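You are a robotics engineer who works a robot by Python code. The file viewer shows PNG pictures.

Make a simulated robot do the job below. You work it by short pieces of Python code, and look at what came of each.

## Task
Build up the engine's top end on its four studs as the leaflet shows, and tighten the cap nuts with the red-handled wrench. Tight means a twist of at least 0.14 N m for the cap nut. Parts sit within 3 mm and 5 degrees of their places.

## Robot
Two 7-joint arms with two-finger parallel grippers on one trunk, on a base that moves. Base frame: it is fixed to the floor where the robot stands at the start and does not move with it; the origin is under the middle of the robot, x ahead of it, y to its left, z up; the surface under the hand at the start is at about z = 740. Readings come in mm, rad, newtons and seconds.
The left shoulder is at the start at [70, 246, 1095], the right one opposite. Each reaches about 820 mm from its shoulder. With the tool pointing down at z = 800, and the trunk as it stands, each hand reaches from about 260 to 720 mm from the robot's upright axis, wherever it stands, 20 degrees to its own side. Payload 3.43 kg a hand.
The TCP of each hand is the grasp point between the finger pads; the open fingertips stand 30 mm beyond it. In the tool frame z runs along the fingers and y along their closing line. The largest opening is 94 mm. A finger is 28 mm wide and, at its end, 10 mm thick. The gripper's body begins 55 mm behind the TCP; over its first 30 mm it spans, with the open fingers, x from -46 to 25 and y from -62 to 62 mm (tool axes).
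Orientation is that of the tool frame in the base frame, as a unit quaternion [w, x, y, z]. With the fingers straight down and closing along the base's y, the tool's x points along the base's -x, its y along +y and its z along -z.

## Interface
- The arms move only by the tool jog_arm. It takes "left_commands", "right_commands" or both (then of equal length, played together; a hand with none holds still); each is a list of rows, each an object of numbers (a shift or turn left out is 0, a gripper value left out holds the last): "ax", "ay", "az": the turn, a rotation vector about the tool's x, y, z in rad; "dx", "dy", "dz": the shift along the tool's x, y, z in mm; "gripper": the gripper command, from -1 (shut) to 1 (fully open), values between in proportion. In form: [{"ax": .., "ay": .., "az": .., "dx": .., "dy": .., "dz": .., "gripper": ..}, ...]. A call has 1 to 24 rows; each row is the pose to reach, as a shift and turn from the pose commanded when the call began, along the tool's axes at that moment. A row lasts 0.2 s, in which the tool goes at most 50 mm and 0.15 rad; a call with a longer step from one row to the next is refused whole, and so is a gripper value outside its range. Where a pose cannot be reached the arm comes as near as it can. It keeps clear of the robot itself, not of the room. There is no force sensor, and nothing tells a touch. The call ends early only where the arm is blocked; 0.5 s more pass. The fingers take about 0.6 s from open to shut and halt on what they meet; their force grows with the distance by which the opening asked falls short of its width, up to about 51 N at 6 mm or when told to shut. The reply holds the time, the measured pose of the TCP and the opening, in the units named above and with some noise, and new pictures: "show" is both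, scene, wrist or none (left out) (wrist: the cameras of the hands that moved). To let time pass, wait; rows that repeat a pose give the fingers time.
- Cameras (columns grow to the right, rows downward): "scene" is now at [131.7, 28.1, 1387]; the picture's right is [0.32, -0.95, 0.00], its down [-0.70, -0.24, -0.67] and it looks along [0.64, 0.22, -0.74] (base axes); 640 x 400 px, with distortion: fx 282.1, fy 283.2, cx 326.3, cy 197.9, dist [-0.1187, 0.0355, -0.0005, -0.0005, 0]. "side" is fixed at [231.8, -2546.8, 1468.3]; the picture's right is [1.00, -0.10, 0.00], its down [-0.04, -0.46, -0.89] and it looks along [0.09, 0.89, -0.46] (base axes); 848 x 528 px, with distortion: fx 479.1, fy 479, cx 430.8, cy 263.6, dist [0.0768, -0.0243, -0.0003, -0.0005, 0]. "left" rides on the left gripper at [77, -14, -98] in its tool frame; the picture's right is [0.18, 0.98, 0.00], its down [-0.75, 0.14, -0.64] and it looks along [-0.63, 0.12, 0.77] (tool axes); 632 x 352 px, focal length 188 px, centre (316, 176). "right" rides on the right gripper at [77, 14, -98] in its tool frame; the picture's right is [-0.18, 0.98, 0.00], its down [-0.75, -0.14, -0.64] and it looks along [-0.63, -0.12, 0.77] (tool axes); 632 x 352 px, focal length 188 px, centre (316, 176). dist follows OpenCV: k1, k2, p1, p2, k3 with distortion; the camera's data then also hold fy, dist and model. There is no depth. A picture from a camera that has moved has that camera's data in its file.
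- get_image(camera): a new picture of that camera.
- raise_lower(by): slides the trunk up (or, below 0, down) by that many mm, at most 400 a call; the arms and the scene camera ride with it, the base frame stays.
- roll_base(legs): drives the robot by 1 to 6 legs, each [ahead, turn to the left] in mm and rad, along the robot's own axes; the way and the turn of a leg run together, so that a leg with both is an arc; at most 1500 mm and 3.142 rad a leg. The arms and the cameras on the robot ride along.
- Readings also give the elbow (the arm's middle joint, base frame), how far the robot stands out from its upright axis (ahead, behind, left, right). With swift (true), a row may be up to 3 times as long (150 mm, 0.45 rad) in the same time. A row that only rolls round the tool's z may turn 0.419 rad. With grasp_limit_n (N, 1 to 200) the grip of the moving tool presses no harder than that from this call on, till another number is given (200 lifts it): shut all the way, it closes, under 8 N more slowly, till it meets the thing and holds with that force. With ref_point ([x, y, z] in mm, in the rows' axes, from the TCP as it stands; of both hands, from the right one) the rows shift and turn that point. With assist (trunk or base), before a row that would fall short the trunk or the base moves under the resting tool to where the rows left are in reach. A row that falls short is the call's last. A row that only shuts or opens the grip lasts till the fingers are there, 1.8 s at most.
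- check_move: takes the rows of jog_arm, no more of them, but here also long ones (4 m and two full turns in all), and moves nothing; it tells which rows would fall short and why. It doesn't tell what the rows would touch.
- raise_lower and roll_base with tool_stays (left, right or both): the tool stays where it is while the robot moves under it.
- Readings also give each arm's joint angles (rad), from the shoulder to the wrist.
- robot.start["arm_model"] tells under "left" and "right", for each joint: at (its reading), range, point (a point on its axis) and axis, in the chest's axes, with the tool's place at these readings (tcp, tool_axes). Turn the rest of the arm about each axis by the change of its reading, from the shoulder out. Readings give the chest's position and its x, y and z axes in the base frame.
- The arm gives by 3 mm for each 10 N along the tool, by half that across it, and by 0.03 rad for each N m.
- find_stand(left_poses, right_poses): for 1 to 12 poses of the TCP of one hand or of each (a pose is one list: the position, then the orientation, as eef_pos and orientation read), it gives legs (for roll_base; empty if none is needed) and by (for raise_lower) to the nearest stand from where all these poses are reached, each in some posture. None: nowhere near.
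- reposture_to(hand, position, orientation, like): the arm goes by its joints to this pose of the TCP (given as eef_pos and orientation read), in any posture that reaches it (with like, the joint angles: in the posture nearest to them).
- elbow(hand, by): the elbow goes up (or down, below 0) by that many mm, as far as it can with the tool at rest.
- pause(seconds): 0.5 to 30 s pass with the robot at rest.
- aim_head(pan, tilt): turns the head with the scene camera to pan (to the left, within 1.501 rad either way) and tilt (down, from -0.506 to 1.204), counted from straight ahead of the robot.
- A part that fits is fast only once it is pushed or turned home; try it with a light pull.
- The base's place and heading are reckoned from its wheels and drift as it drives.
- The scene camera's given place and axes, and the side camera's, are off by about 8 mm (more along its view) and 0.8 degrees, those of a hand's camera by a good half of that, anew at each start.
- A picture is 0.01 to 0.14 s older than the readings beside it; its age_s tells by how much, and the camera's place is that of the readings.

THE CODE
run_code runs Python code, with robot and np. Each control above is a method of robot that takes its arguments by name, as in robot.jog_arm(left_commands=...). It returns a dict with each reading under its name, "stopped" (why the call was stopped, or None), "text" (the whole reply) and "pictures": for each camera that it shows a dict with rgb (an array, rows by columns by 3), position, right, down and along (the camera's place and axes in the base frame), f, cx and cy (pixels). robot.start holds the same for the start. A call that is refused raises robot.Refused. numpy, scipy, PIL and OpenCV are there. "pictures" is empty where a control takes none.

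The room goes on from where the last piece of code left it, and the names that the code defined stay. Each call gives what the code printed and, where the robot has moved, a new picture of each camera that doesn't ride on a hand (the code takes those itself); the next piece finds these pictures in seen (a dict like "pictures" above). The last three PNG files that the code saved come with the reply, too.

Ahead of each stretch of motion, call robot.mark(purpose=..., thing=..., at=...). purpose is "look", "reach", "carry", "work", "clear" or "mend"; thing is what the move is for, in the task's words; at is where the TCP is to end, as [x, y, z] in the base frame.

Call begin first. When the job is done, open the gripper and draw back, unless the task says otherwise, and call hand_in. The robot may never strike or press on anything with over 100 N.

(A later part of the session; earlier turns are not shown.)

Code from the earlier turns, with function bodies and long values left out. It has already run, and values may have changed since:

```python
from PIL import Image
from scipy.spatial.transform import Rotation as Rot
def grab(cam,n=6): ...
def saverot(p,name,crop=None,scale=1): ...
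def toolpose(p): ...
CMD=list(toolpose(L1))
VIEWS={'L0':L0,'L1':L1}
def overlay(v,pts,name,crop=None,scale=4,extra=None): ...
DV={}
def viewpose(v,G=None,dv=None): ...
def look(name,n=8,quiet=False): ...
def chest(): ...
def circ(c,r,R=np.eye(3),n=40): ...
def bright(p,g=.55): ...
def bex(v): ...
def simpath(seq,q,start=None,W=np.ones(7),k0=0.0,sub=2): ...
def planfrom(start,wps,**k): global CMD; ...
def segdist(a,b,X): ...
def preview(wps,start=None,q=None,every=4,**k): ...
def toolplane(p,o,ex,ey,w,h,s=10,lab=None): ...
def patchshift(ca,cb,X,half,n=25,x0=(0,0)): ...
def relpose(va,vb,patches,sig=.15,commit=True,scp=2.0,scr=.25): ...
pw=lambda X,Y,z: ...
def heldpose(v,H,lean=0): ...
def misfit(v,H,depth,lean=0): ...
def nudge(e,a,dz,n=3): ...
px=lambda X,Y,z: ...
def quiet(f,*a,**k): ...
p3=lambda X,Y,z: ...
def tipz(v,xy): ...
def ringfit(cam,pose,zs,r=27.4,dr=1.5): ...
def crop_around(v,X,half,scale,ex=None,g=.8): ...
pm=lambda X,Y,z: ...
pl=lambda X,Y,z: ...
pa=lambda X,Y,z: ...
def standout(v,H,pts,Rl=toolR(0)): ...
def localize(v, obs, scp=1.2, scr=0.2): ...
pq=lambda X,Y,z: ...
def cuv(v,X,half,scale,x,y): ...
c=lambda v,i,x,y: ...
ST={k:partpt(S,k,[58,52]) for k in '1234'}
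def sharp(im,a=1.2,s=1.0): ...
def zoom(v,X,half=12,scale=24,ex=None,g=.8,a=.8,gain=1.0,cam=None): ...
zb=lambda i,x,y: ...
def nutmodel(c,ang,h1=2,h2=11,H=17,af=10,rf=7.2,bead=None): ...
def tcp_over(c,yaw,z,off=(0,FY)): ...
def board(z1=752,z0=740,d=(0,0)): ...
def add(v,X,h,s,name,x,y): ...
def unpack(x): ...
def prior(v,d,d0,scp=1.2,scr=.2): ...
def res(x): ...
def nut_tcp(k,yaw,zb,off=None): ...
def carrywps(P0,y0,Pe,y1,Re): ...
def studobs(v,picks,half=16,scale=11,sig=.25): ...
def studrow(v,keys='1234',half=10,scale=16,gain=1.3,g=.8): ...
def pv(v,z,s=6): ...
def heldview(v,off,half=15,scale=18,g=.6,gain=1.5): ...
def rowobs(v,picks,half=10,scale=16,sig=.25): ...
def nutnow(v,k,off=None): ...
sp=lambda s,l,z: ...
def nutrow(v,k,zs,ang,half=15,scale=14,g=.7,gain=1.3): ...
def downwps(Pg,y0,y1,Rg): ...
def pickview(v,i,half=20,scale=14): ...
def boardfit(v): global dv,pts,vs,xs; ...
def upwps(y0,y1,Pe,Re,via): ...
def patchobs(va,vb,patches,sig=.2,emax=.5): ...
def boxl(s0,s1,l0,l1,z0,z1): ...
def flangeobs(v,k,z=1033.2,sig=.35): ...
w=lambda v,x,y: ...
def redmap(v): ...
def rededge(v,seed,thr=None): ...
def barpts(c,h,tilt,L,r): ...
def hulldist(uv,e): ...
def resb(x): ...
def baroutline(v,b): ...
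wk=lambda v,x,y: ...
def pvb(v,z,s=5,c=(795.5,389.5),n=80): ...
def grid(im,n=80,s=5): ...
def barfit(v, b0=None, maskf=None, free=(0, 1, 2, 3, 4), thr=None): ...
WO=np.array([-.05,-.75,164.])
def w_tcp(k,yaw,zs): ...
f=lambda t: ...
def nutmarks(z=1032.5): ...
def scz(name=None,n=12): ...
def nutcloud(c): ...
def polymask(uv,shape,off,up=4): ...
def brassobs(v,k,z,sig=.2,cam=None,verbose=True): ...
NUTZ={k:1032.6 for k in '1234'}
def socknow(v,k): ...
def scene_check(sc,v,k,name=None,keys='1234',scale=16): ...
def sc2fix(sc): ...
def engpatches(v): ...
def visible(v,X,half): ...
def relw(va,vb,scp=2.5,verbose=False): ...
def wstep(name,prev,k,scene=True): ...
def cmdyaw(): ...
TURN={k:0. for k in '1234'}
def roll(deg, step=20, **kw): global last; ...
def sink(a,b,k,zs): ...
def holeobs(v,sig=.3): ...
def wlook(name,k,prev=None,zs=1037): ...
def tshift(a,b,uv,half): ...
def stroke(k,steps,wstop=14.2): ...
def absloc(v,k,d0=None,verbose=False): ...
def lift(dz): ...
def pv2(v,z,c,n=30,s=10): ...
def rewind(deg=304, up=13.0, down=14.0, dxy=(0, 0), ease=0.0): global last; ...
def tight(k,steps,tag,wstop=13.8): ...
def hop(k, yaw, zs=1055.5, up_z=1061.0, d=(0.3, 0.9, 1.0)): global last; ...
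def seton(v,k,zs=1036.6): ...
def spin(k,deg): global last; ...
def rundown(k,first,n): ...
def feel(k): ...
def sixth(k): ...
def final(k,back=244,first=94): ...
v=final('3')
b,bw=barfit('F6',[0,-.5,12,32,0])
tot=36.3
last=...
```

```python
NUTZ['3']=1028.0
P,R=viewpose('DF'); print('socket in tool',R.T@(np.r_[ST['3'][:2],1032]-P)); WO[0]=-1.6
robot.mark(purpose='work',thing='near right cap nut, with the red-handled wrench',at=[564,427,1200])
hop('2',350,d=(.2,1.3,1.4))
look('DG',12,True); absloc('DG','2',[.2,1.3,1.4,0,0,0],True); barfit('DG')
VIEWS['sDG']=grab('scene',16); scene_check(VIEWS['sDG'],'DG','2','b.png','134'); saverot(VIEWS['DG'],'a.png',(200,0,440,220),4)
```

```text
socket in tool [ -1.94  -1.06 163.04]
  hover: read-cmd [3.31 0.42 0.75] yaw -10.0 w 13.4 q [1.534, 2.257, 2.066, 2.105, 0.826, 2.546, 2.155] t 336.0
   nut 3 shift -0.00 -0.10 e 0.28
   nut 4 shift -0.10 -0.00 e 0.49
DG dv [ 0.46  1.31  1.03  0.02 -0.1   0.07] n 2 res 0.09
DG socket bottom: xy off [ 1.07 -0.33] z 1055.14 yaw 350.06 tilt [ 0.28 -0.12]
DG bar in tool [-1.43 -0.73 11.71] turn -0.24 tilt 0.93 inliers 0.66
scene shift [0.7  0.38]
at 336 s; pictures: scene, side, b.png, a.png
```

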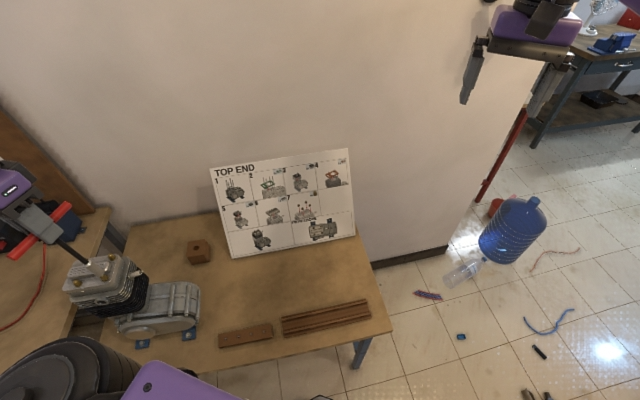

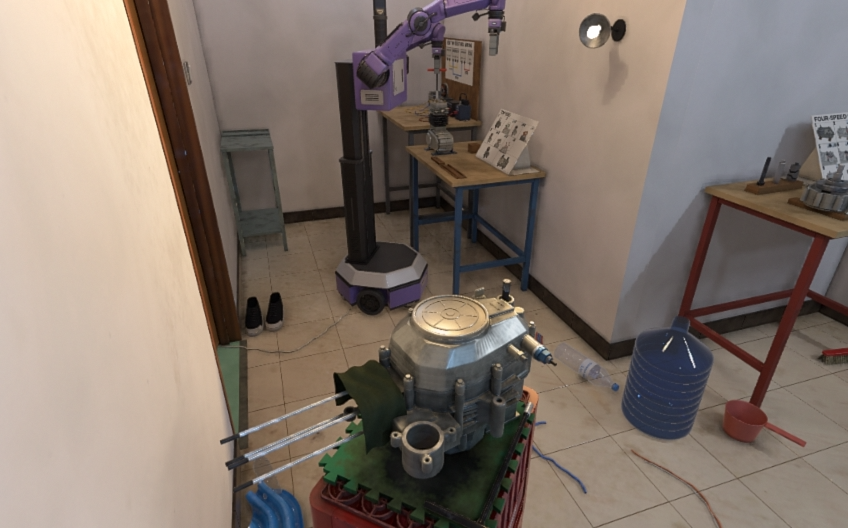

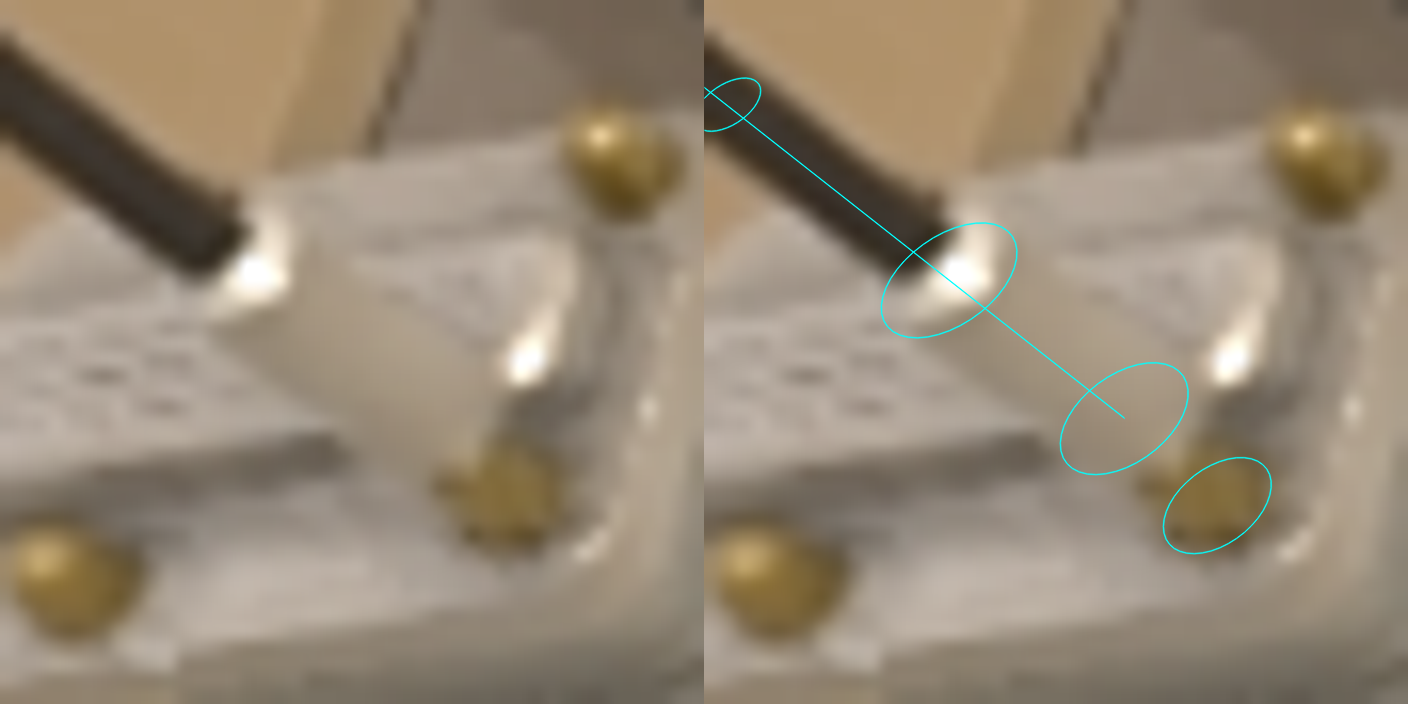

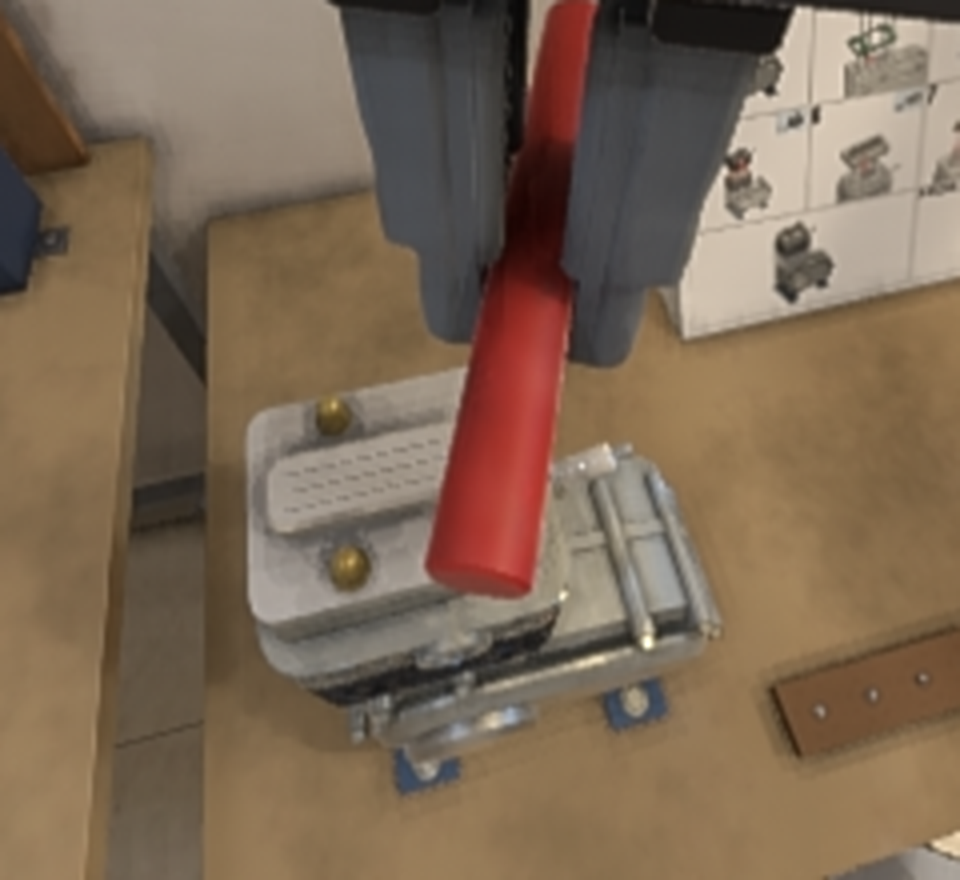

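```python
print(TURN, NUTZ, WO, cmdyaw())
```

```text
{'1': 1954.0, '2': 0.0, '3': 1902.081286999988, '4': 0.0} {'1': 1028.0, '2': 1032.6, '3': 1028.0, '4': 1032.6} [ -1.6   -0.75 162.9 ] -10.000050153278274
at 336 s; pictures: none, as the robot has not moved
```

```python
seton('DG','2')
look('DH',8,True); 
absloc('DH','2',DV['DG']); barfit('DH'); print(last['left_width'])
```

```text
DG socket bottom: xy off [ 1.07 -0.33] z 1055.14 yaw 350.06 tilt [ 0.28 -0.12]
  set on: z read-cmd 1.8
DH dv [ 0.43  1.75  1.81  0.07 -0.05  0.02] n 2 res 0.10
DH socket bottom: xy off [0.11 0.52] z 1037.78 yaw 350.01 tilt [ 0.23 -0.06]
DH bar in tool [-1.45 -0.71 11.79] turn -0.23 tilt 0.73 inliers 0.69
13.4
at 337 s; pictures: scene, side
```

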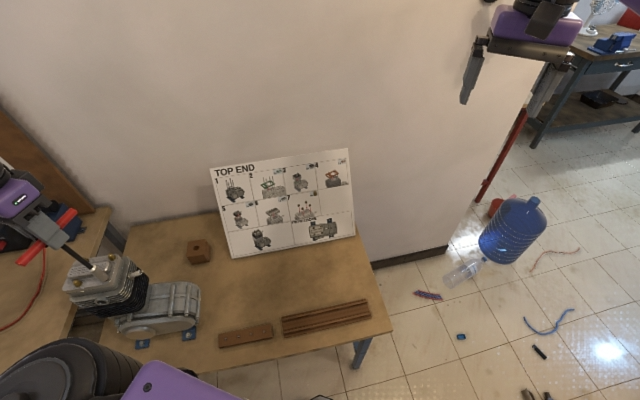

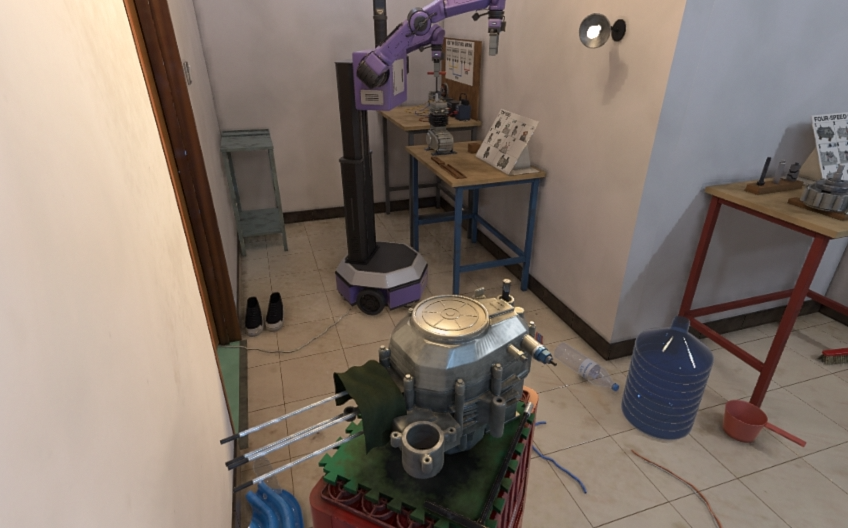

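```python
ok=rundown('2',290,4); print(ok,TURN)
lag,v=feel('2'); absloc(v,'2',DV['DH'])
```

```text
turned 290.0 width 13.4 J7 -2.679 z read-cmd 1.6 yaw read-cmd 0.00 t 341.8
  set on: z read-cmd 1.0 yaw 4.0 q [1.669, 2.253, 1.948, 2.14, 0.703, 2.604, 2.36] t 346.0
  turned 590.0 width 13.4 J7 -2.672 z read-cmd 1.3 yaw read-cmd 0.16 t 349.3
  set on: z read-cmd 1.5 yaw 4.0 q [1.607, 2.265, 1.977, 2.135, 0.787, 2.529, 2.41] t 354.5
  turned 890.0 width 13.4 J7 -2.663 z read-cmd 0.3 yaw read-cmd 0.26 t 358.1
  set on: z read-cmd 2.2 yaw 4.0 q [1.651, 2.258, 1.953, 2.138, 0.735, 2.576, 2.377] t 362.5
  turned 1190.0 width 13.4 J7 -2.665 z read-cmd 2.0 yaw read-cmd 0.16 t 365.8
  set on: z read-cmd 1.1 yaw 4.0 q [1.674, 2.257, 1.93, 2.145, 0.709, 2.588, 2.372] t 370.2
  turned 1490.0 width 13.4 J7 -2.67 z read-cmd 0.7 yaw read-cmd 0.10 t 373.4
True {'1': 1954.0, '2': 1490.0, '3': 1902.081286999988, '4': 0.0}
F7 bar in tool [-0.81 -0.76 11.86] turn -0.22 tilt 0.48 inliers 0.65
F7 dv [ 0.49  0.57  1.14  0.13 -0.14  0.07] n 2 res 0.52
F7 socket bottom: xy off [0.45 1.54] z 1033.91 yaw 60.06 tilt [ 0.33 -0.01]
at 373 s; pictures: scene, side
```

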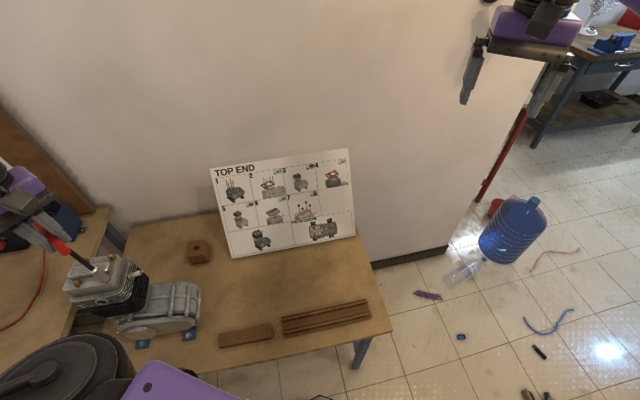

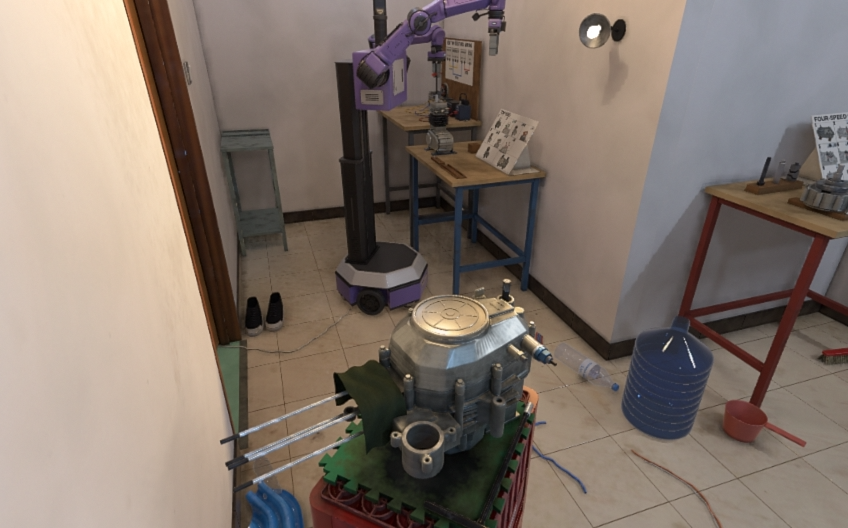

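```python
def sixth(k,steps=(220,84)):
    rewind(304,13,13.8); TURN[k]-=4
    if last['stopped'] or last['left_eef_pos'][2]-CMD[0][2]>4: print('socket not home?'); return None
    for d in steps:
        spin(k,d); lag,v=feel(k)
        if lag>.1 or last['left_width']>13.75: break
    return lag,v
r=sixth('2'); print(r,TURN)
if r: absloc(r[1],'2',DV['F7'])
```

```text
set on: z read-cmd 1.6 yaw 4.0 q [1.663, 2.26, 1.936, 2.145, 0.728, 2.573, 2.382] t 377.7
  turned 1706.0 width 13.4 J7 -1.204 z read-cmd 1.2 yaw read-cmd 0.00 t 380.4
F8 bar in tool [-1.1  -0.38 12.23] turn 0.09 tilt -0.58 inliers 0.63
  turned 1790.0 width 13.4 J7 -2.669 z read-cmd 0.8 yaw read-cmd 0.00 t 381.9
F9 bar in tool [-0.95 -0.74 12.12] turn -0.20 tilt 0.49 inliers 0.65
(np.float64(-0.1977206348141538), 'F9') {'1': 1954.0, '2': 1790.0, '3': 1902.081286999988, '4': 0.0}
F9 dv [ 0.13  0.89  1.51  0.05 -0.01  0.01] n 2 res 0.25
F9 socket bottom: xy off [-0.28  1.62] z 1033.47 yaw 59.99 tilt [ 0.19 -0.09]
at 382 s; pictures: scene, side
```

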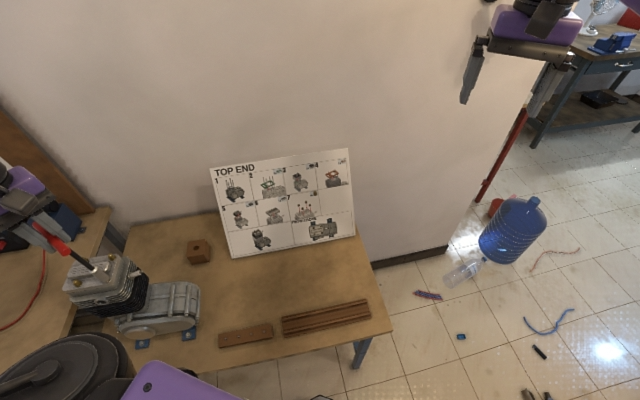

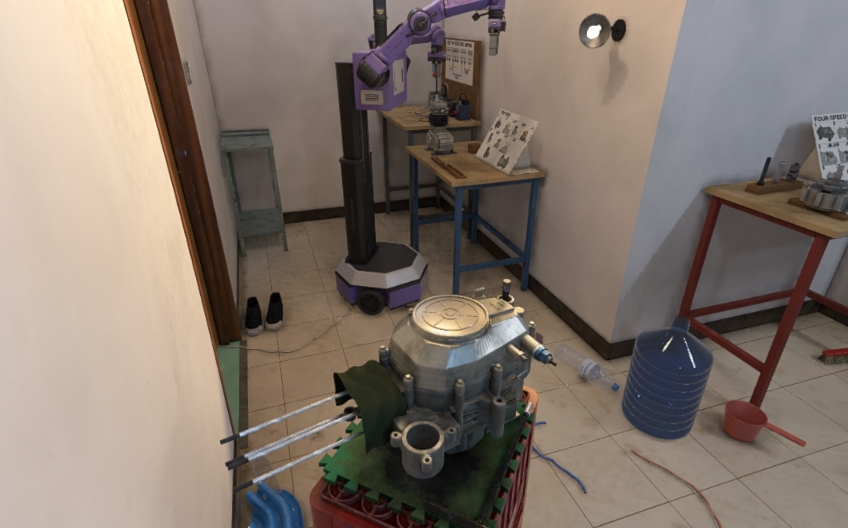

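```python
k='2'
rewind(244,13,13.3,ease=4); TURN[k]-=4
if last['stopped'] or last['left_eef_pos'][2]-CMD[0][2]>4: print('socket not home?')
else:
    lag0,v=feel(k)
    spin(k,70); lag,v=feel(k); print('dlag',lag-lag0)
```

```text
set on: z read-cmd 1.7 yaw -56.0 q [1.609, 2.267, 1.97, 2.142, 0.791, 2.52, 1.368] t 386.0
F10 bar in tool [-1.59 -0.65 13.33] turn -0.26 tilt 0.63 inliers 0.71
  turned 1856.0 width 13.4 J7 0.269 z read-cmd 0.2 yaw read-cmd -0.26 t 387.4
F11 bar in tool [-1.55 -0.67 13.39] turn -0.18 tilt -0.03 inliers 0.68
dlag 0.07257476419935008
at 387 s; pictures: scene, side
```

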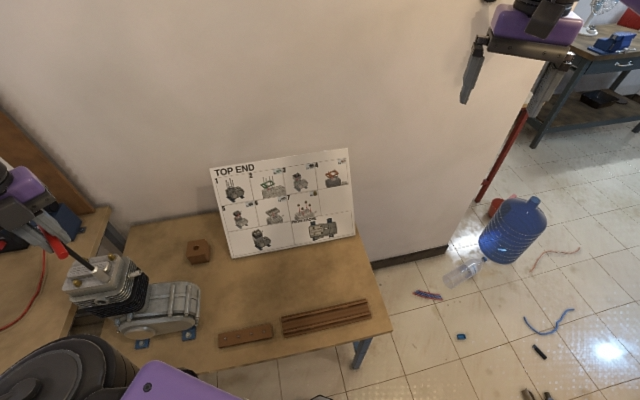

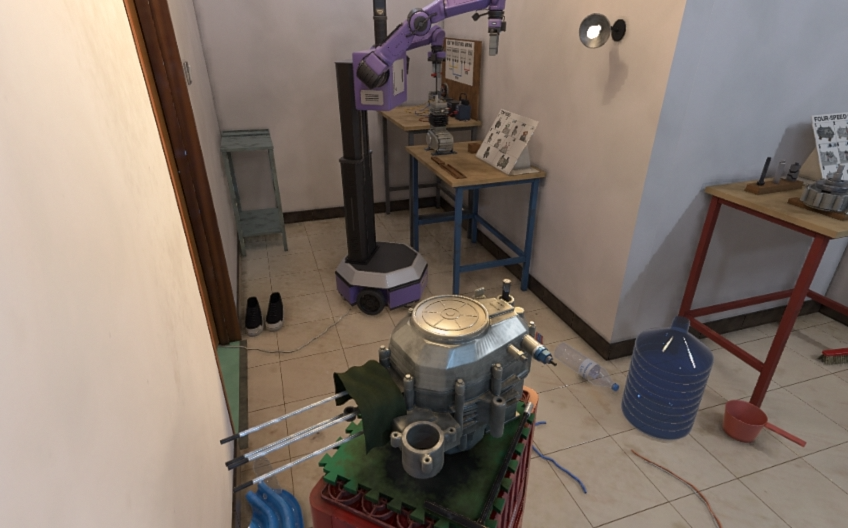

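```python
spin(k,70); lag,v=feel(k); print('dlag',lag-lag0); absloc(v,'2',DV['F9'])
```

```text
turned 1926.0 width 13.5 J7 -0.878 z read-cmd 0.1 yaw read-cmd 0.37 t 388.6
F12 bar in tool [-1.12 -0.41 11.98] turn 0.36 tilt -0.17 inliers 0.67
dlag 0.6161713695262846
F12 dv [ 1.04 -0.21  0.39 -0.18  0.02  0.4 ] n 3 res 0.21
F12 socket bottom: xy off [-2.24  0.02] z 1032.04 yaw 164.39 tilt [ 0.16 -0.32]
at 389 s; pictures: scene, side
```

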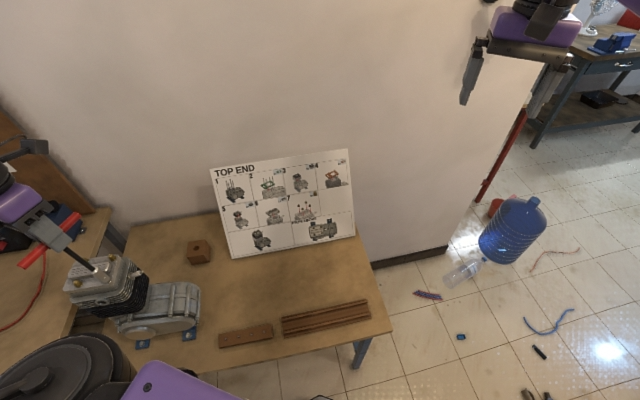

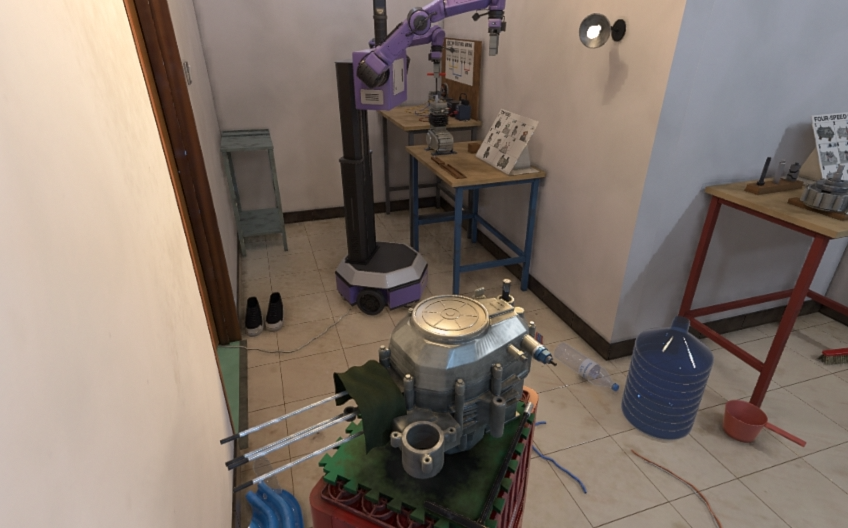

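```python
for d in (25,15,12):
    spin(k,d); lag,v=feel(k); print('dlag',lag-lag0)
    if lag-lag0>=0.95 or last['left_width']>=14: break
```

```text
turned 1951.0 width 13.5 J7 -1.302 z read-cmd 0.1 yaw read-cmd 0.29 t 389.9
F13 bar in tool [-1.12 -0.43 12.36] turn 0.46 tilt -0.31 inliers 0.65
dlag 0.72034187406531
  turned 1966.0 width 13.7 J7 -1.553 z read-cmd -0.0 yaw read-cmd 0.05 t 390.7
F14 bar in tool [-1.21 -0.51 12.65] turn 0.39 tilt -0.14 inliers 0.68
dlag 0.648332915211792
  turned 1978.0 width 13.7 J7 -1.756 z read-cmd -0.0 yaw read-cmd 0.43 t 391.6
F15 bar in tool [-1.08 -0.56 12.49] turn 0.40 tilt -0.12 inliers 0.66
dlag 0.6576059452835634
at 392 s; pictures: scene, side
```

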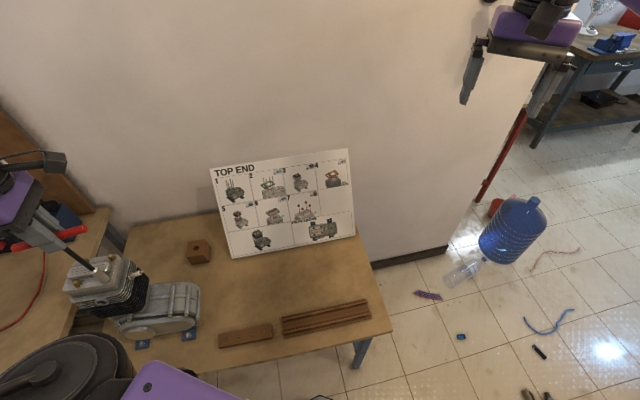

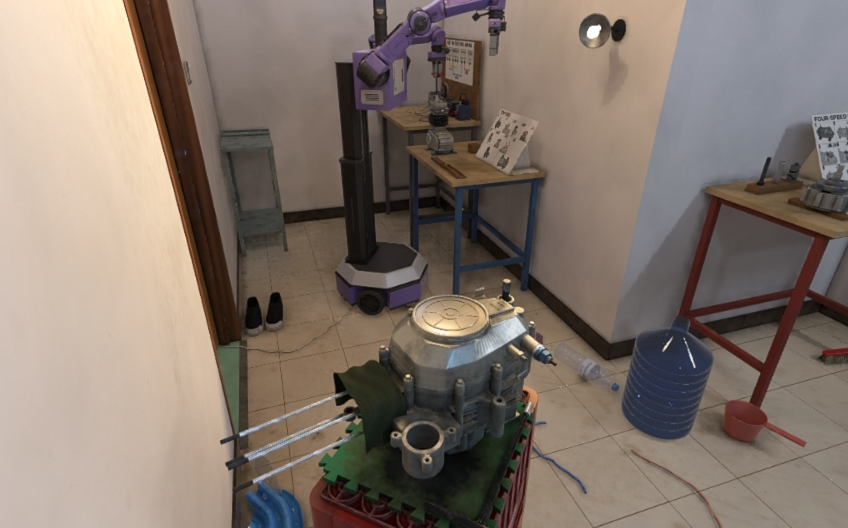

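```python
print([v for v in VIEWS if v.startswith('F')])
ims=[]
for v in ['F8','F10','F12','F15']:
    p=VIEWS[v]; im=p['rgb']; ims.append(im)
    print(v,im.shape,im.dtype,[kk for kk in p.keys()])
im=np.vstack([np.hstack(ims[:2]),np.hstack(ims[2:])])
Image.fromarray(np.clip(im,0,255).astype(np.uint8)).resize((1896,1056),Image.LANCZOS).save('f.png')
for v in ['F1','F2','F3','F4','F5','F6']:
    if v in VIEWS:
        P,R=viewpose(v); print(v,'yaw %.1f'%(np.degrees(np.arctan2(-R[1,0],-R[0,0]))%360),P.round(1)); barfit(v)
```

```text
['F', 'F1', 'F2', 'F3', 'F4', 'F5', 'F6', 'F7', 'F8', 'F9', 'F10', 'F11', 'F12', 'F13', 'F14', 'F15']
F8 (352, 632, 3) uint8 ['position', 'right', 'down', 'along', 'f', 'cx', 'cy', 'age_s', 'rgb', 'width', 'q', 'reading', 'cmd']
F10 (352, 632, 3) uint8 ['position', 'right', 'down', 'along', 'f', 'cx', 'cy', 'age_s', 'rgb', 'width', 'q', 'reading', 'cmd']
F12 (352, 632, 3) uint8 ['position', 'right', 'down', 'along', 'f', 'cx', 'cy', 'age_s', 'rgb', 'width', 'q', 'reading', 'cmd']
F15 (352, 632, 3) uint8 ['position', 'right', 'down', 'along', 'f', 'cx', 'cy', 'age_s', 'rgb', 'width', 'q', 'reading', 'cmd']
F1 yaw 258.0 [ 550.7  483.7 1195.8]
F1 bar in tool [-0.52 -0.48 14.26] turn 0.07 tilt -0.40 inliers 0.48
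F2 yaw 158.0 [ 550.7  483.7 1195.8]
F2 bar in tool [-0.29 -0.43 12.02] turn 0.04 tilt 1.22 inliers 0.62
F3 yaw 74.0 [ 550.7  483.7 1195.8]
F3 bar in tool [ 0.39 -0.72 11.19] turn 0.00 tilt 0.61 inliers 0.71
F4 yaw 318.0 [ 550.7  483.7 1195.5]
F4 bar in tool [-0.27 -0.74 12.5 ] turn -0.32 tilt 0.63 inliers 0.70
F5 yaw 224.0 [ 550.7  483.7 1195.5]
F5 bar in tool [-0.91 -0.58 12.63] turn 0.37 tilt 1.29 inliers 0.68
F6 yaw 147.9 [ 551.2  483.2 1195.1]
F6 bar in tool [-18.26   9.12  17.64] turn 31.45 tilt -6.37 inliers 0.55
at 392 s; pictures: f.png
```

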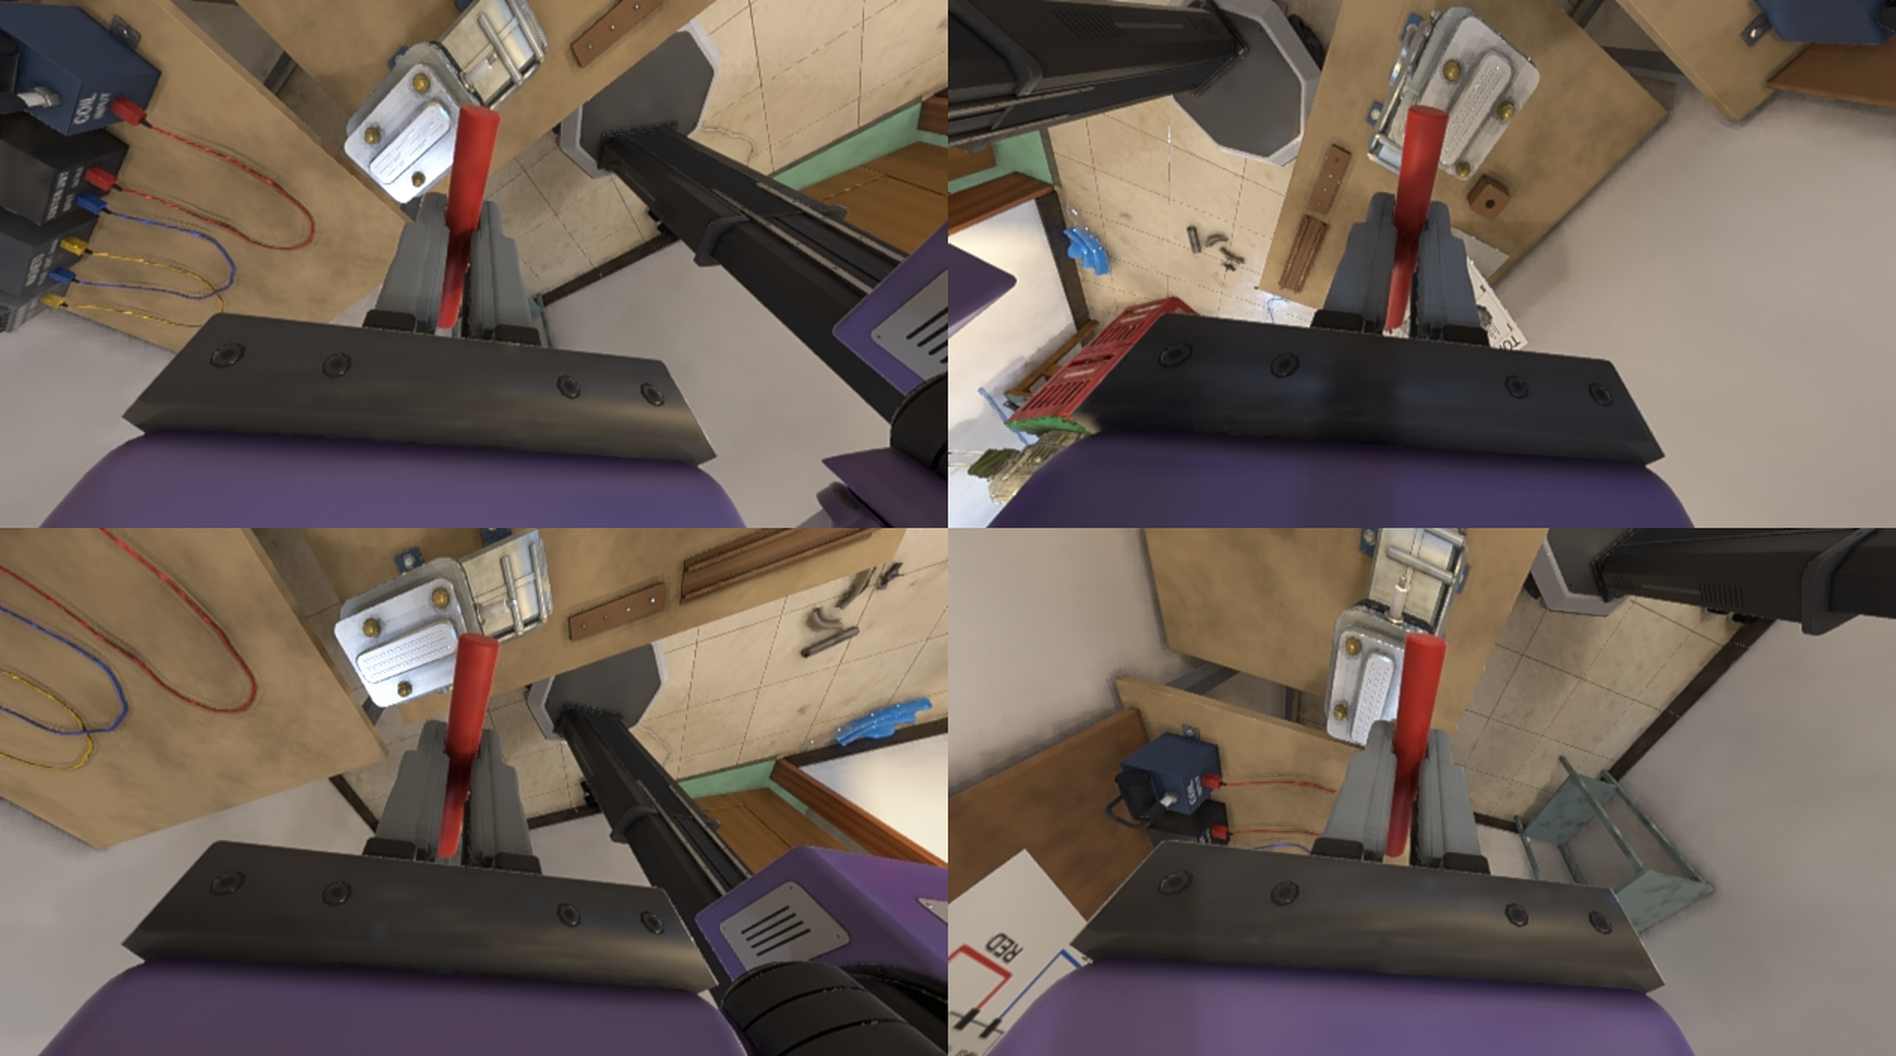

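```python
def baredges(v,rows=range(78,126,2)):
    im=VIEWS[v]['rgb'].astype(float); lin=(im/255.)**2.2; out=[]
    r=redmap(v)
    for y in rows:
        xs=np.where(r[y,290:345]>.3)[0]
        if len(xs)<8: continue
        xl,xr=xs[0]+290,xs[-1]+290; e=[]
        for x0,sg in ((xl,-1),(xr,1)):
            idx=x0+sg*np.arange(-3,5); pr=im[y:y+2,idx].mean(0)
            a=pr[0:1].mean(0); b=pr[-2:].mean(0); d=a-b; t=(pr-b)@d/(d@d)
            e.append(x0+sg*(-3.5+np.clip(t,-.2,1.2).sum()))
        out.append((y,e[0],e[1]))
    return np.array(out)
ref=baredges('F10')
for v in ['DH']+['F%d'%i for i in (1,2,3,4,5,7,8,9,10,11,12,13,14,15)]:
    o=baredges(v); P,R=viewpose(v)
    if len(o)!=len(ref): print(v,len(o)); continue
    d=o-ref; c=(d[:,1]+d[:,2])/2
    print(v,'yaw %3.0f'%(np.degrees(np.arctan2(-R[1,0],-R[0,0]))%360),'w',VIEWS[v]['width'],'tip dL %.2f dR %.2f c %.2f | base dL %.2f dR %.2f c %.2f'%(np.median(d[:8,1]),np.median(d[:8,2]),np.median(c[:8]),np.median(d[-8:,1]),np.median(d[-8:,2]),np.median(c[-8:])))
```

```text
DH yaw 350 w 13.4 tip dL -0.14 dR 0.16 c -0.02 | base dL -0.25 dR 0.36 c 0.01
F1 yaw 258 w 13.6 tip dL -0.20 dR -0.19 c -0.22 | base dL -0.18 dR 0.10 c -0.01
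F2 yaw 158 w 13.6 tip dL -0.24 dR -0.35 c -0.26 | base dL -0.27 dR -0.10 c -0.19
F3 yaw  74 w 13.6 tip dL -0.23 dR -0.66 c -0.45 | base dL -0.27 dR -0.46 c -0.40
F4 yaw 318 w 13.6 tip dL -0.13 dR 0.02 c -0.13 | base dL -0.22 dR 0.35 c 0.04
F5 yaw 224 w 13.7 tip dL -1.04 dR -0.87 c -0.88 | base dL -0.64 dR -0.55 c -0.57
F7 yaw  60 w 13.4 tip dL 0.07 dR -0.16 c -0.05 | base dL -0.11 dR 0.15 c 0.04
F8 yaw 144 w 13.4 tip dL -0.23 dR -0.30 c -0.24 | base dL -0.40 dR -0.03 c -0.24
F9 yaw  60 w 13.4 tip dL 0.13 dR -0.28 c -0.05 | base dL -0.19 dR 0.08 c -0.03
F10 yaw 304 w 13.4 tip dL 0.00 dR 0.00 c 0.00 | base dL 0.00 dR 0.00 c 0.00
F11 yaw 234 w 13.4 tip dL -0.27 dR -0.31 c -0.27 | base dL -0.21 dR -0.54 c -0.34
F12 yaw 164 w 13.5 tip dL -0.78 dR -0.87 c -0.78 | base dL -0.48 dR -0.13 c -0.35
F13 yaw 139 w 13.5 tip dL -0.96 dR -1.15 c -1.07 | base dL -0.83 dR -0.42 c -0.69
F14 yaw 124 w 13.7 tip dL -1.04 dR -1.39 c -1.18 | base dL -0.82 dR -0.63 c -0.78
F15 yaw 112 w 13.7 tip dL -1.09 dR -1.45 c -1.22 | base dL -0.77 dR -0.73 c -0.78
at 392 s; pictures: none, as the robot has not moved
```

```python
def tipshift(v):
    o=baredges(v); n=min(len(o),len(ref)); d=o[:n]-ref[:n]; c=(d[:,1]+d[:,2])/2; return -np.median(c[:8])
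for d in (18,16,16):
    spin(k,d); lag,v=feel(k); s=tipshift(v); print('dlag %.2f tip %.2f'%(lag-lag0,s))
    if s>=1.7 or last['left_width']>=14: break
```

```text
turned 1996.0 width 13.8 J7 -2.073 z read-cmd 1.2 yaw read-cmd 0.30 t 392.6
F16 bar in tool [-1.01 -0.58 12.49] turn 1.02 tilt 0.29 inliers 0.67
dlag 1.28 tip 2.39
at 393 s; pictures: scene, side
```

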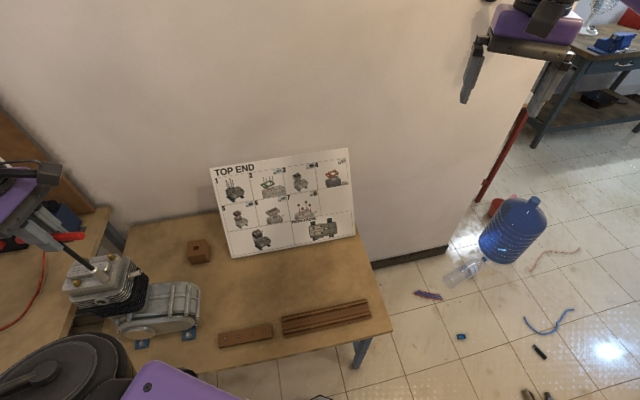

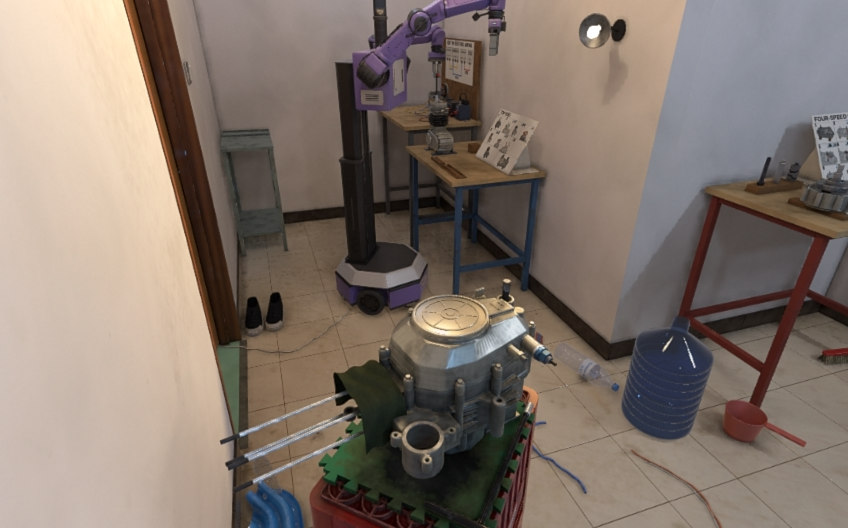

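```python
spin(k,3); lag,v=feel(k); s=tipshift(v); print('dlag %.2f tip %.2f'%(lag-lag0,s)); print(last['left_width'])
```

```text
turned 1999.0 width 13.8 J7 -2.122 z read-cmd 1.2 yaw read-cmd 0.46 t 393.4
F17 bar in tool [-1.06 -0.61 12.63] turn 0.91 tilt 0.55 inliers 0.66
dlag 1.16 tip 2.27
13.8
at 393 s; pictures: scene, side
```

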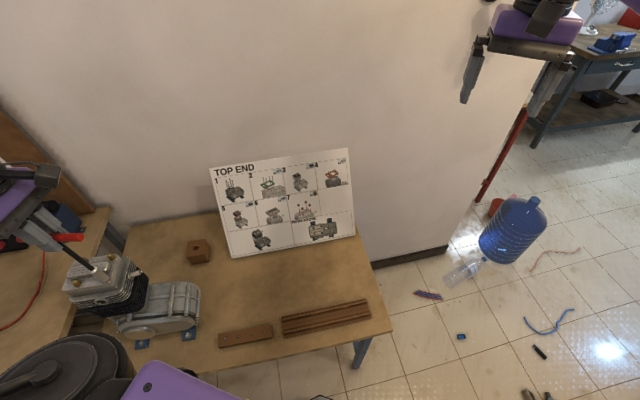

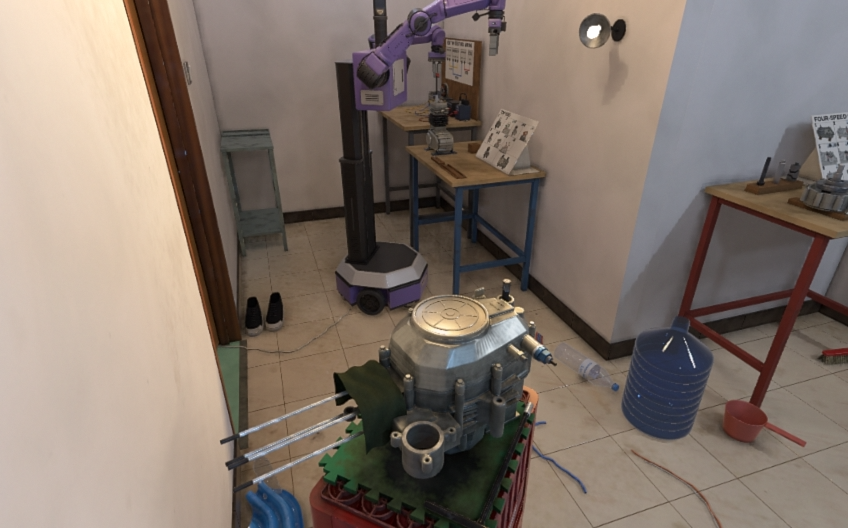

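```python
for d in (14,14):
    spin(k,d); lag,v=feel(k); s=tipshift(v); print('dlag %.2f tip %.2f'%(lag-lag0,s))
    if s>=3.5 or last['left_width']>=14.2: break
```

```text
turned 2013.0 width 13.9 J7 -2.363 z read-cmd 1.1 yaw read-cmd 0.50 t 394.3
F18 bar in tool [-0.87 -0.6  12.3 ] turn 1.31 tilt 0.47 inliers 0.67
dlag 1.57 tip 2.50
  turned 2027.0 width 14.2 J7 -2.604 z read-cmd 1.1 yaw read-cmd 0.50 t 395.2
F19 bar in tool [-0.77 -0.72 12.13] turn 1.55 tilt 1.06 inliers 0.66
dlag 1.81 tip 2.89
at 395 s; pictures: scene, side
```

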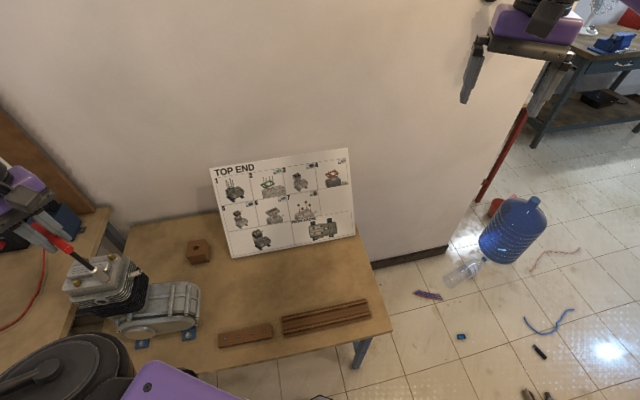

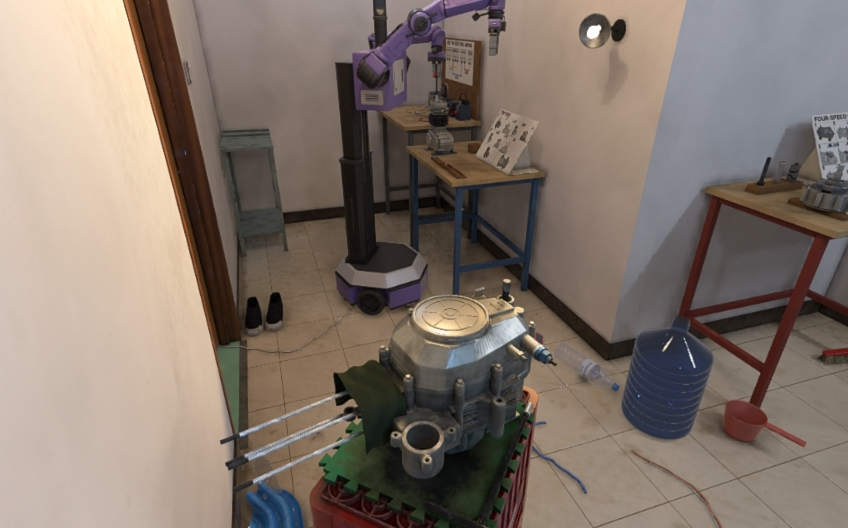

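```python
names=list(VIEWS.keys()); i0=names.index('CF')
for v in names[i0:]:
    p=VIEWS[v]
    try:
        P,R=toolpose(p); Pr,Rr=p['reading']; y=lambda R:np.degrees(np.arctan2(-R[1,0],-R[0,0]))%360
        kk=min('1234',key=lambda q:np.linalg.norm(P[:2]-ST[q][:2]))
        c=p.get('cmd')
        print(v,kk,P.round(1),'yaw %.1f'%y(R),'w',p['width'],'tip %.2f'%tipshift(v),('cam-cmd %.2f read-cmd %.2f'%((y(R)-y(c[1])+180)%360-180,(y(Rr)-y(c[1])+180)%360-180)) if c else 'read %.2f'%y(Rr))
    except Exception as e: print(v,'err',e)
```

```text
CF 1 [794.  391.1 995.3] yaw 299.2 w 13.4 tip 0.79 cam-cmd 0.06 read-cmd 0.14
CG 1 [ 615.2  440.3 1220.1] yaw 30.8 w 13.4 tip 0.24 cam-cmd -0.20 read-cmd -0.05
CH 1 [ 613.8  437.9 1208.4] yaw 30.9 w 13.4 tip 0.26 cam-cmd -0.20 read-cmd -0.11
CI 1 [ 613.7  438.3 1202.2] yaw 30.8 w 13.4 tip 0.25 cam-cmd -0.30 read-cmd -0.11
sCI err 'reading'
CJ 1 [ 614.3  438.3 1201. ] yaw 30.8 w 13.4 tip 0.15 cam-cmd -0.24 read-cmd -0.22
sCJ err 'reading'
CK 1 [ 612.5  437.5 1201.3] yaw 270.9 w 13.4 tip 0.67 cam-cmd -0.19 read-cmd -0.02
sCK err 'reading'
CL 1 [ 614.1  440.5 1200.5] yaw 121.0 w 13.4 tip 0.35 cam-cmd -0.03 read-cmd 0.10
sCL err 'reading'
CM 1 [ 615.   439.8 1199.3] yaw 60.7 w 13.4 tip 0.33 cam-cmd -0.36 read-cmd -0.30
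sCM err 'reading'
CN 1 [ 615.3  438.  1211.9] yaw 3.6 w 13.4 tip 0.04 cam-cmd -0.44 read-cmd -0.29
sCN err 'reading'
CO 1 [ 614.1  438.9 1198.3] yaw 3.7 w 13.4 tip 0.10 cam-cmd -0.35 read-cmd -0.29
sCO err 'reading'
CP 1 [ 614.7  440.  1199.1] yaw 59.9 w 13.4 tip 0.21 cam-cmd -0.16 read-cmd -0.07
sCP err 'reading'
CQ 1 [ 614.2  438.7 1199. ] yaw 3.7 w 13.4 tip 0.07 cam-cmd -0.37 read-cmd -0.18
CR 1 [ 615.2  438.8 1197. ] yaw 59.6 w 13.4 tip 0.23 cam-cmd -0.47 read-cmd -0.48
CS 1 [ 614.6  438.6 1197.7] yaw 3.8 w 13.4 tip 0.09 cam-cmd -0.23 read-cmd -0.18
CT 1 [ 614.2  439.9 1197.6] yaw 60.0 w 13.4 tip 0.18 cam-cmd -0.05 read-cmd 0.03
CU 1 [ 613.9  438.8 1196.2] yaw 3.8 w 13.4 tip 0.02 cam-cmd -0.30 read-cmd -0.18
sCU err 'reading'
CV 1 [ 615.2  439.9 1194.7] yaw 59.9 w 13.4 tip 0.11 cam-cmd -0.17 read-cmd -0.07
CW 1 [ 615.8  439.6 1194.5] yaw 59.9 w 13.4 tip 0.42 cam-cmd -0.19 read-cmd -0.17
CX 1 [ 615.2  439.9 1194.2] yaw 46.2 w 13.5 tip 0.62 cam-cmd 0.09 read-cmd 0.08
CY 1 [ 613.1  440.7 1193.4] yaw 229.7 w 13.4 tip 0.07 cam-cmd -0.38 read-cmd -0.27
CZ 1 [ 612.7  440.7 1193.1] yaw 196.2 w 13.5 tip 0.73 cam-cmd 0.10 read-cmd 0.14
DA0 1 [ 612.8  441.2 1193.9] yaw 176.5 w 13.6 tip 1.25 cam-cmd 0.40 read-cmd 0.49
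DA1 1 [ 613.1  440.6 1194.3] yaw 156.5 w 13.7 tip 1.70 cam-cmd 0.46 read-cmd 0.50
DA2 1 [ 613.7  442.  1193.4] yaw 136.5 w 14.3 tip 2.59 cam-cmd 0.45 read-cmd 0.49
DB 3 [ 550.   483.4 1218.3] yaw 343.8 w 13.6 tip 0.06 cam-cmd -0.25 read-cmd 0.02
sDB err 'reading'
DC 3 [ 550.6  482.7 1200.1] yaw 343.7 w 13.6 tip -0.04 cam-cmd -0.35 read-cmd -0.33
sDC err 'reading'
DD 3 [ 550.5  484.1 1197.6] yaw 74.0 w 13.6 tip 0.28 cam-cmd -0.00 read-cmd 0.06
sDD err 'reading'
DE 3 [ 551.7  485.2 1194.8] yaw 74.1 w 13.6 tip 0.14 cam-cmd 0.14 read-cmd 0.15
sDE err 'reading'
F1 3 [ 548.3  482.4 1194.6] yaw 257.8 w 13.6 tip 0.22 cam-cmd -0.24 read-cmd -0.18
F2 3 [ 549.2  483.  1194.5] yaw 157.8 w 13.6 tip 0.26 cam-cmd -0.20 read-cmd -0.15
F3 3 [ 550.7  483.8 1194.1] yaw 74.1 w 13.6 tip 0.45 cam-cmd 0.11 read-cmd 0.06
F4 3 [ 550.   482.4 1194. ] yaw 317.7 w 13.6 tip 0.13 cam-cmd -0.27 read-cmd -0.09
F5 3 [ 549.1  483.8 1194. ] yaw 224.2 w 13.7 tip 0.88 cam-cmd 0.22 read-cmd 0.30
F6 err operands could not be broadcast together with shapes (0,) (0,3) 
DF 3 [ 549.5  484.  1193.6] yaw 182.2 w 13.8 tip 1.15 cam-cmd 0.23 read-cmd 0.37
DG 2 [ 563.   426.2 1217. ] yaw 349.9 w 13.4 tip 0.03 cam-cmd -0.06 read-cmd 0.02
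sDG err 'reading'
DH 2 [ 562.   427.8 1199.2] yaw 349.9 w 13.4 tip 0.02 cam-cmd -0.10 read-cmd 0.02
F7 2 [ 563.1  427.4 1195.3] yaw 60.0 w 13.4 tip 0.05 cam-cmd 0.01 read-cmd 0.10
F8 2 [ 562.6  429.1 1194.9] yaw 144.0 w 13.4 tip 0.24 cam-cmd 0.04 read-cmd 0.00
F9 2 [ 562.6  428.2 1195. ] yaw 59.9 w 13.4 tip 0.05 cam-cmd -0.06 read-cmd 0.00
F10 2 [ 562.   425.3 1195.8] yaw 303.6 w 13.4 tip -0.00 cam-cmd -0.45 read-cmd -0.31
F11 2 [ 561.1  427.6 1194.5] yaw 233.7 w 13.4 tip 0.27 cam-cmd -0.28 read-cmd -0.26
F12 2 [ 561.8  427.4 1193.9] yaw 164.3 w 13.5 tip 0.78 cam-cmd 0.25 read-cmd 0.37
F13 2 [ 562.7  428.9 1193.4] yaw 139.1 w 13.5 tip 1.07 cam-cmd 0.14 read-cmd 0.29
F14 2 [ 564.1  428.8 1195.7] yaw 124.1 w 13.7 tip 1.18 cam-cmd 0.08 read-cmd 0.05
F15 2 [ 563.9  428.8 1194.9] yaw 112.3 w 13.7 tip 1.22 cam-cmd 0.33 read-cmd 0.43
F16 2 [ 562.7  427.1 1194.9] yaw 94.2 w 13.8 tip 2.39 cam-cmd 0.24 read-cmd 0.30
F17 2 [ 562.3  426.8 1194.5] yaw 91.4 w 13.8 tip 2.27 cam-cmd 0.41 read-cmd 0.46
F18 2 [ 562.8  427.3 1194. ] yaw 77.3 w 13.9 tip 2.50 cam-cmd 0.33 read-cmd 0.50
F19 2 [ 563.5  426.8 1194.3] yaw 63.4 w 14.2 tip 2.89 cam-cmd 0.39 read-cmd 0.50
at 395 s; pictures: none, as the robot has not moved
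```

```python
NUTZ['2']=1028.
Pt,Rt=w_tcp('4',344,1037.)
robot.mark(purpose='work',thing='far left cap nut, with the red-handled wrench',at=[float(x) for x in Pt])
hop('4',344,d=(.3,1.2,1.2))
look('DI',8,True); absloc('DI','4',DV['DG']); b,_=barfit('DI')
sc=grab('scene',8); scene_check(sc,'DI','4','s.png',keys='123')
```

```text
hover: read-cmd [2.92 0.5  0.88] yaw -16.0 w 13.8 q [1.545, 2.124, 2.023, 1.813, 0.623, 2.611, 1.803] t 399.3
DI dv [ 1.04  0.87  1.68  0.03 -0.06 -0.17] n 3 res 0.29
DI socket bottom: xy off [ 1.42 -0.63] z 1055.99 yaw 343.82 tilt [ 0.24 -0.11]
DI bar in tool [-1.23 -0.73 12.46] turn -0.31 tilt 0.33 inliers 0.70
scene shift [0.95 0.4 ]
at 399 s; pictures: scene, side, s.png
```

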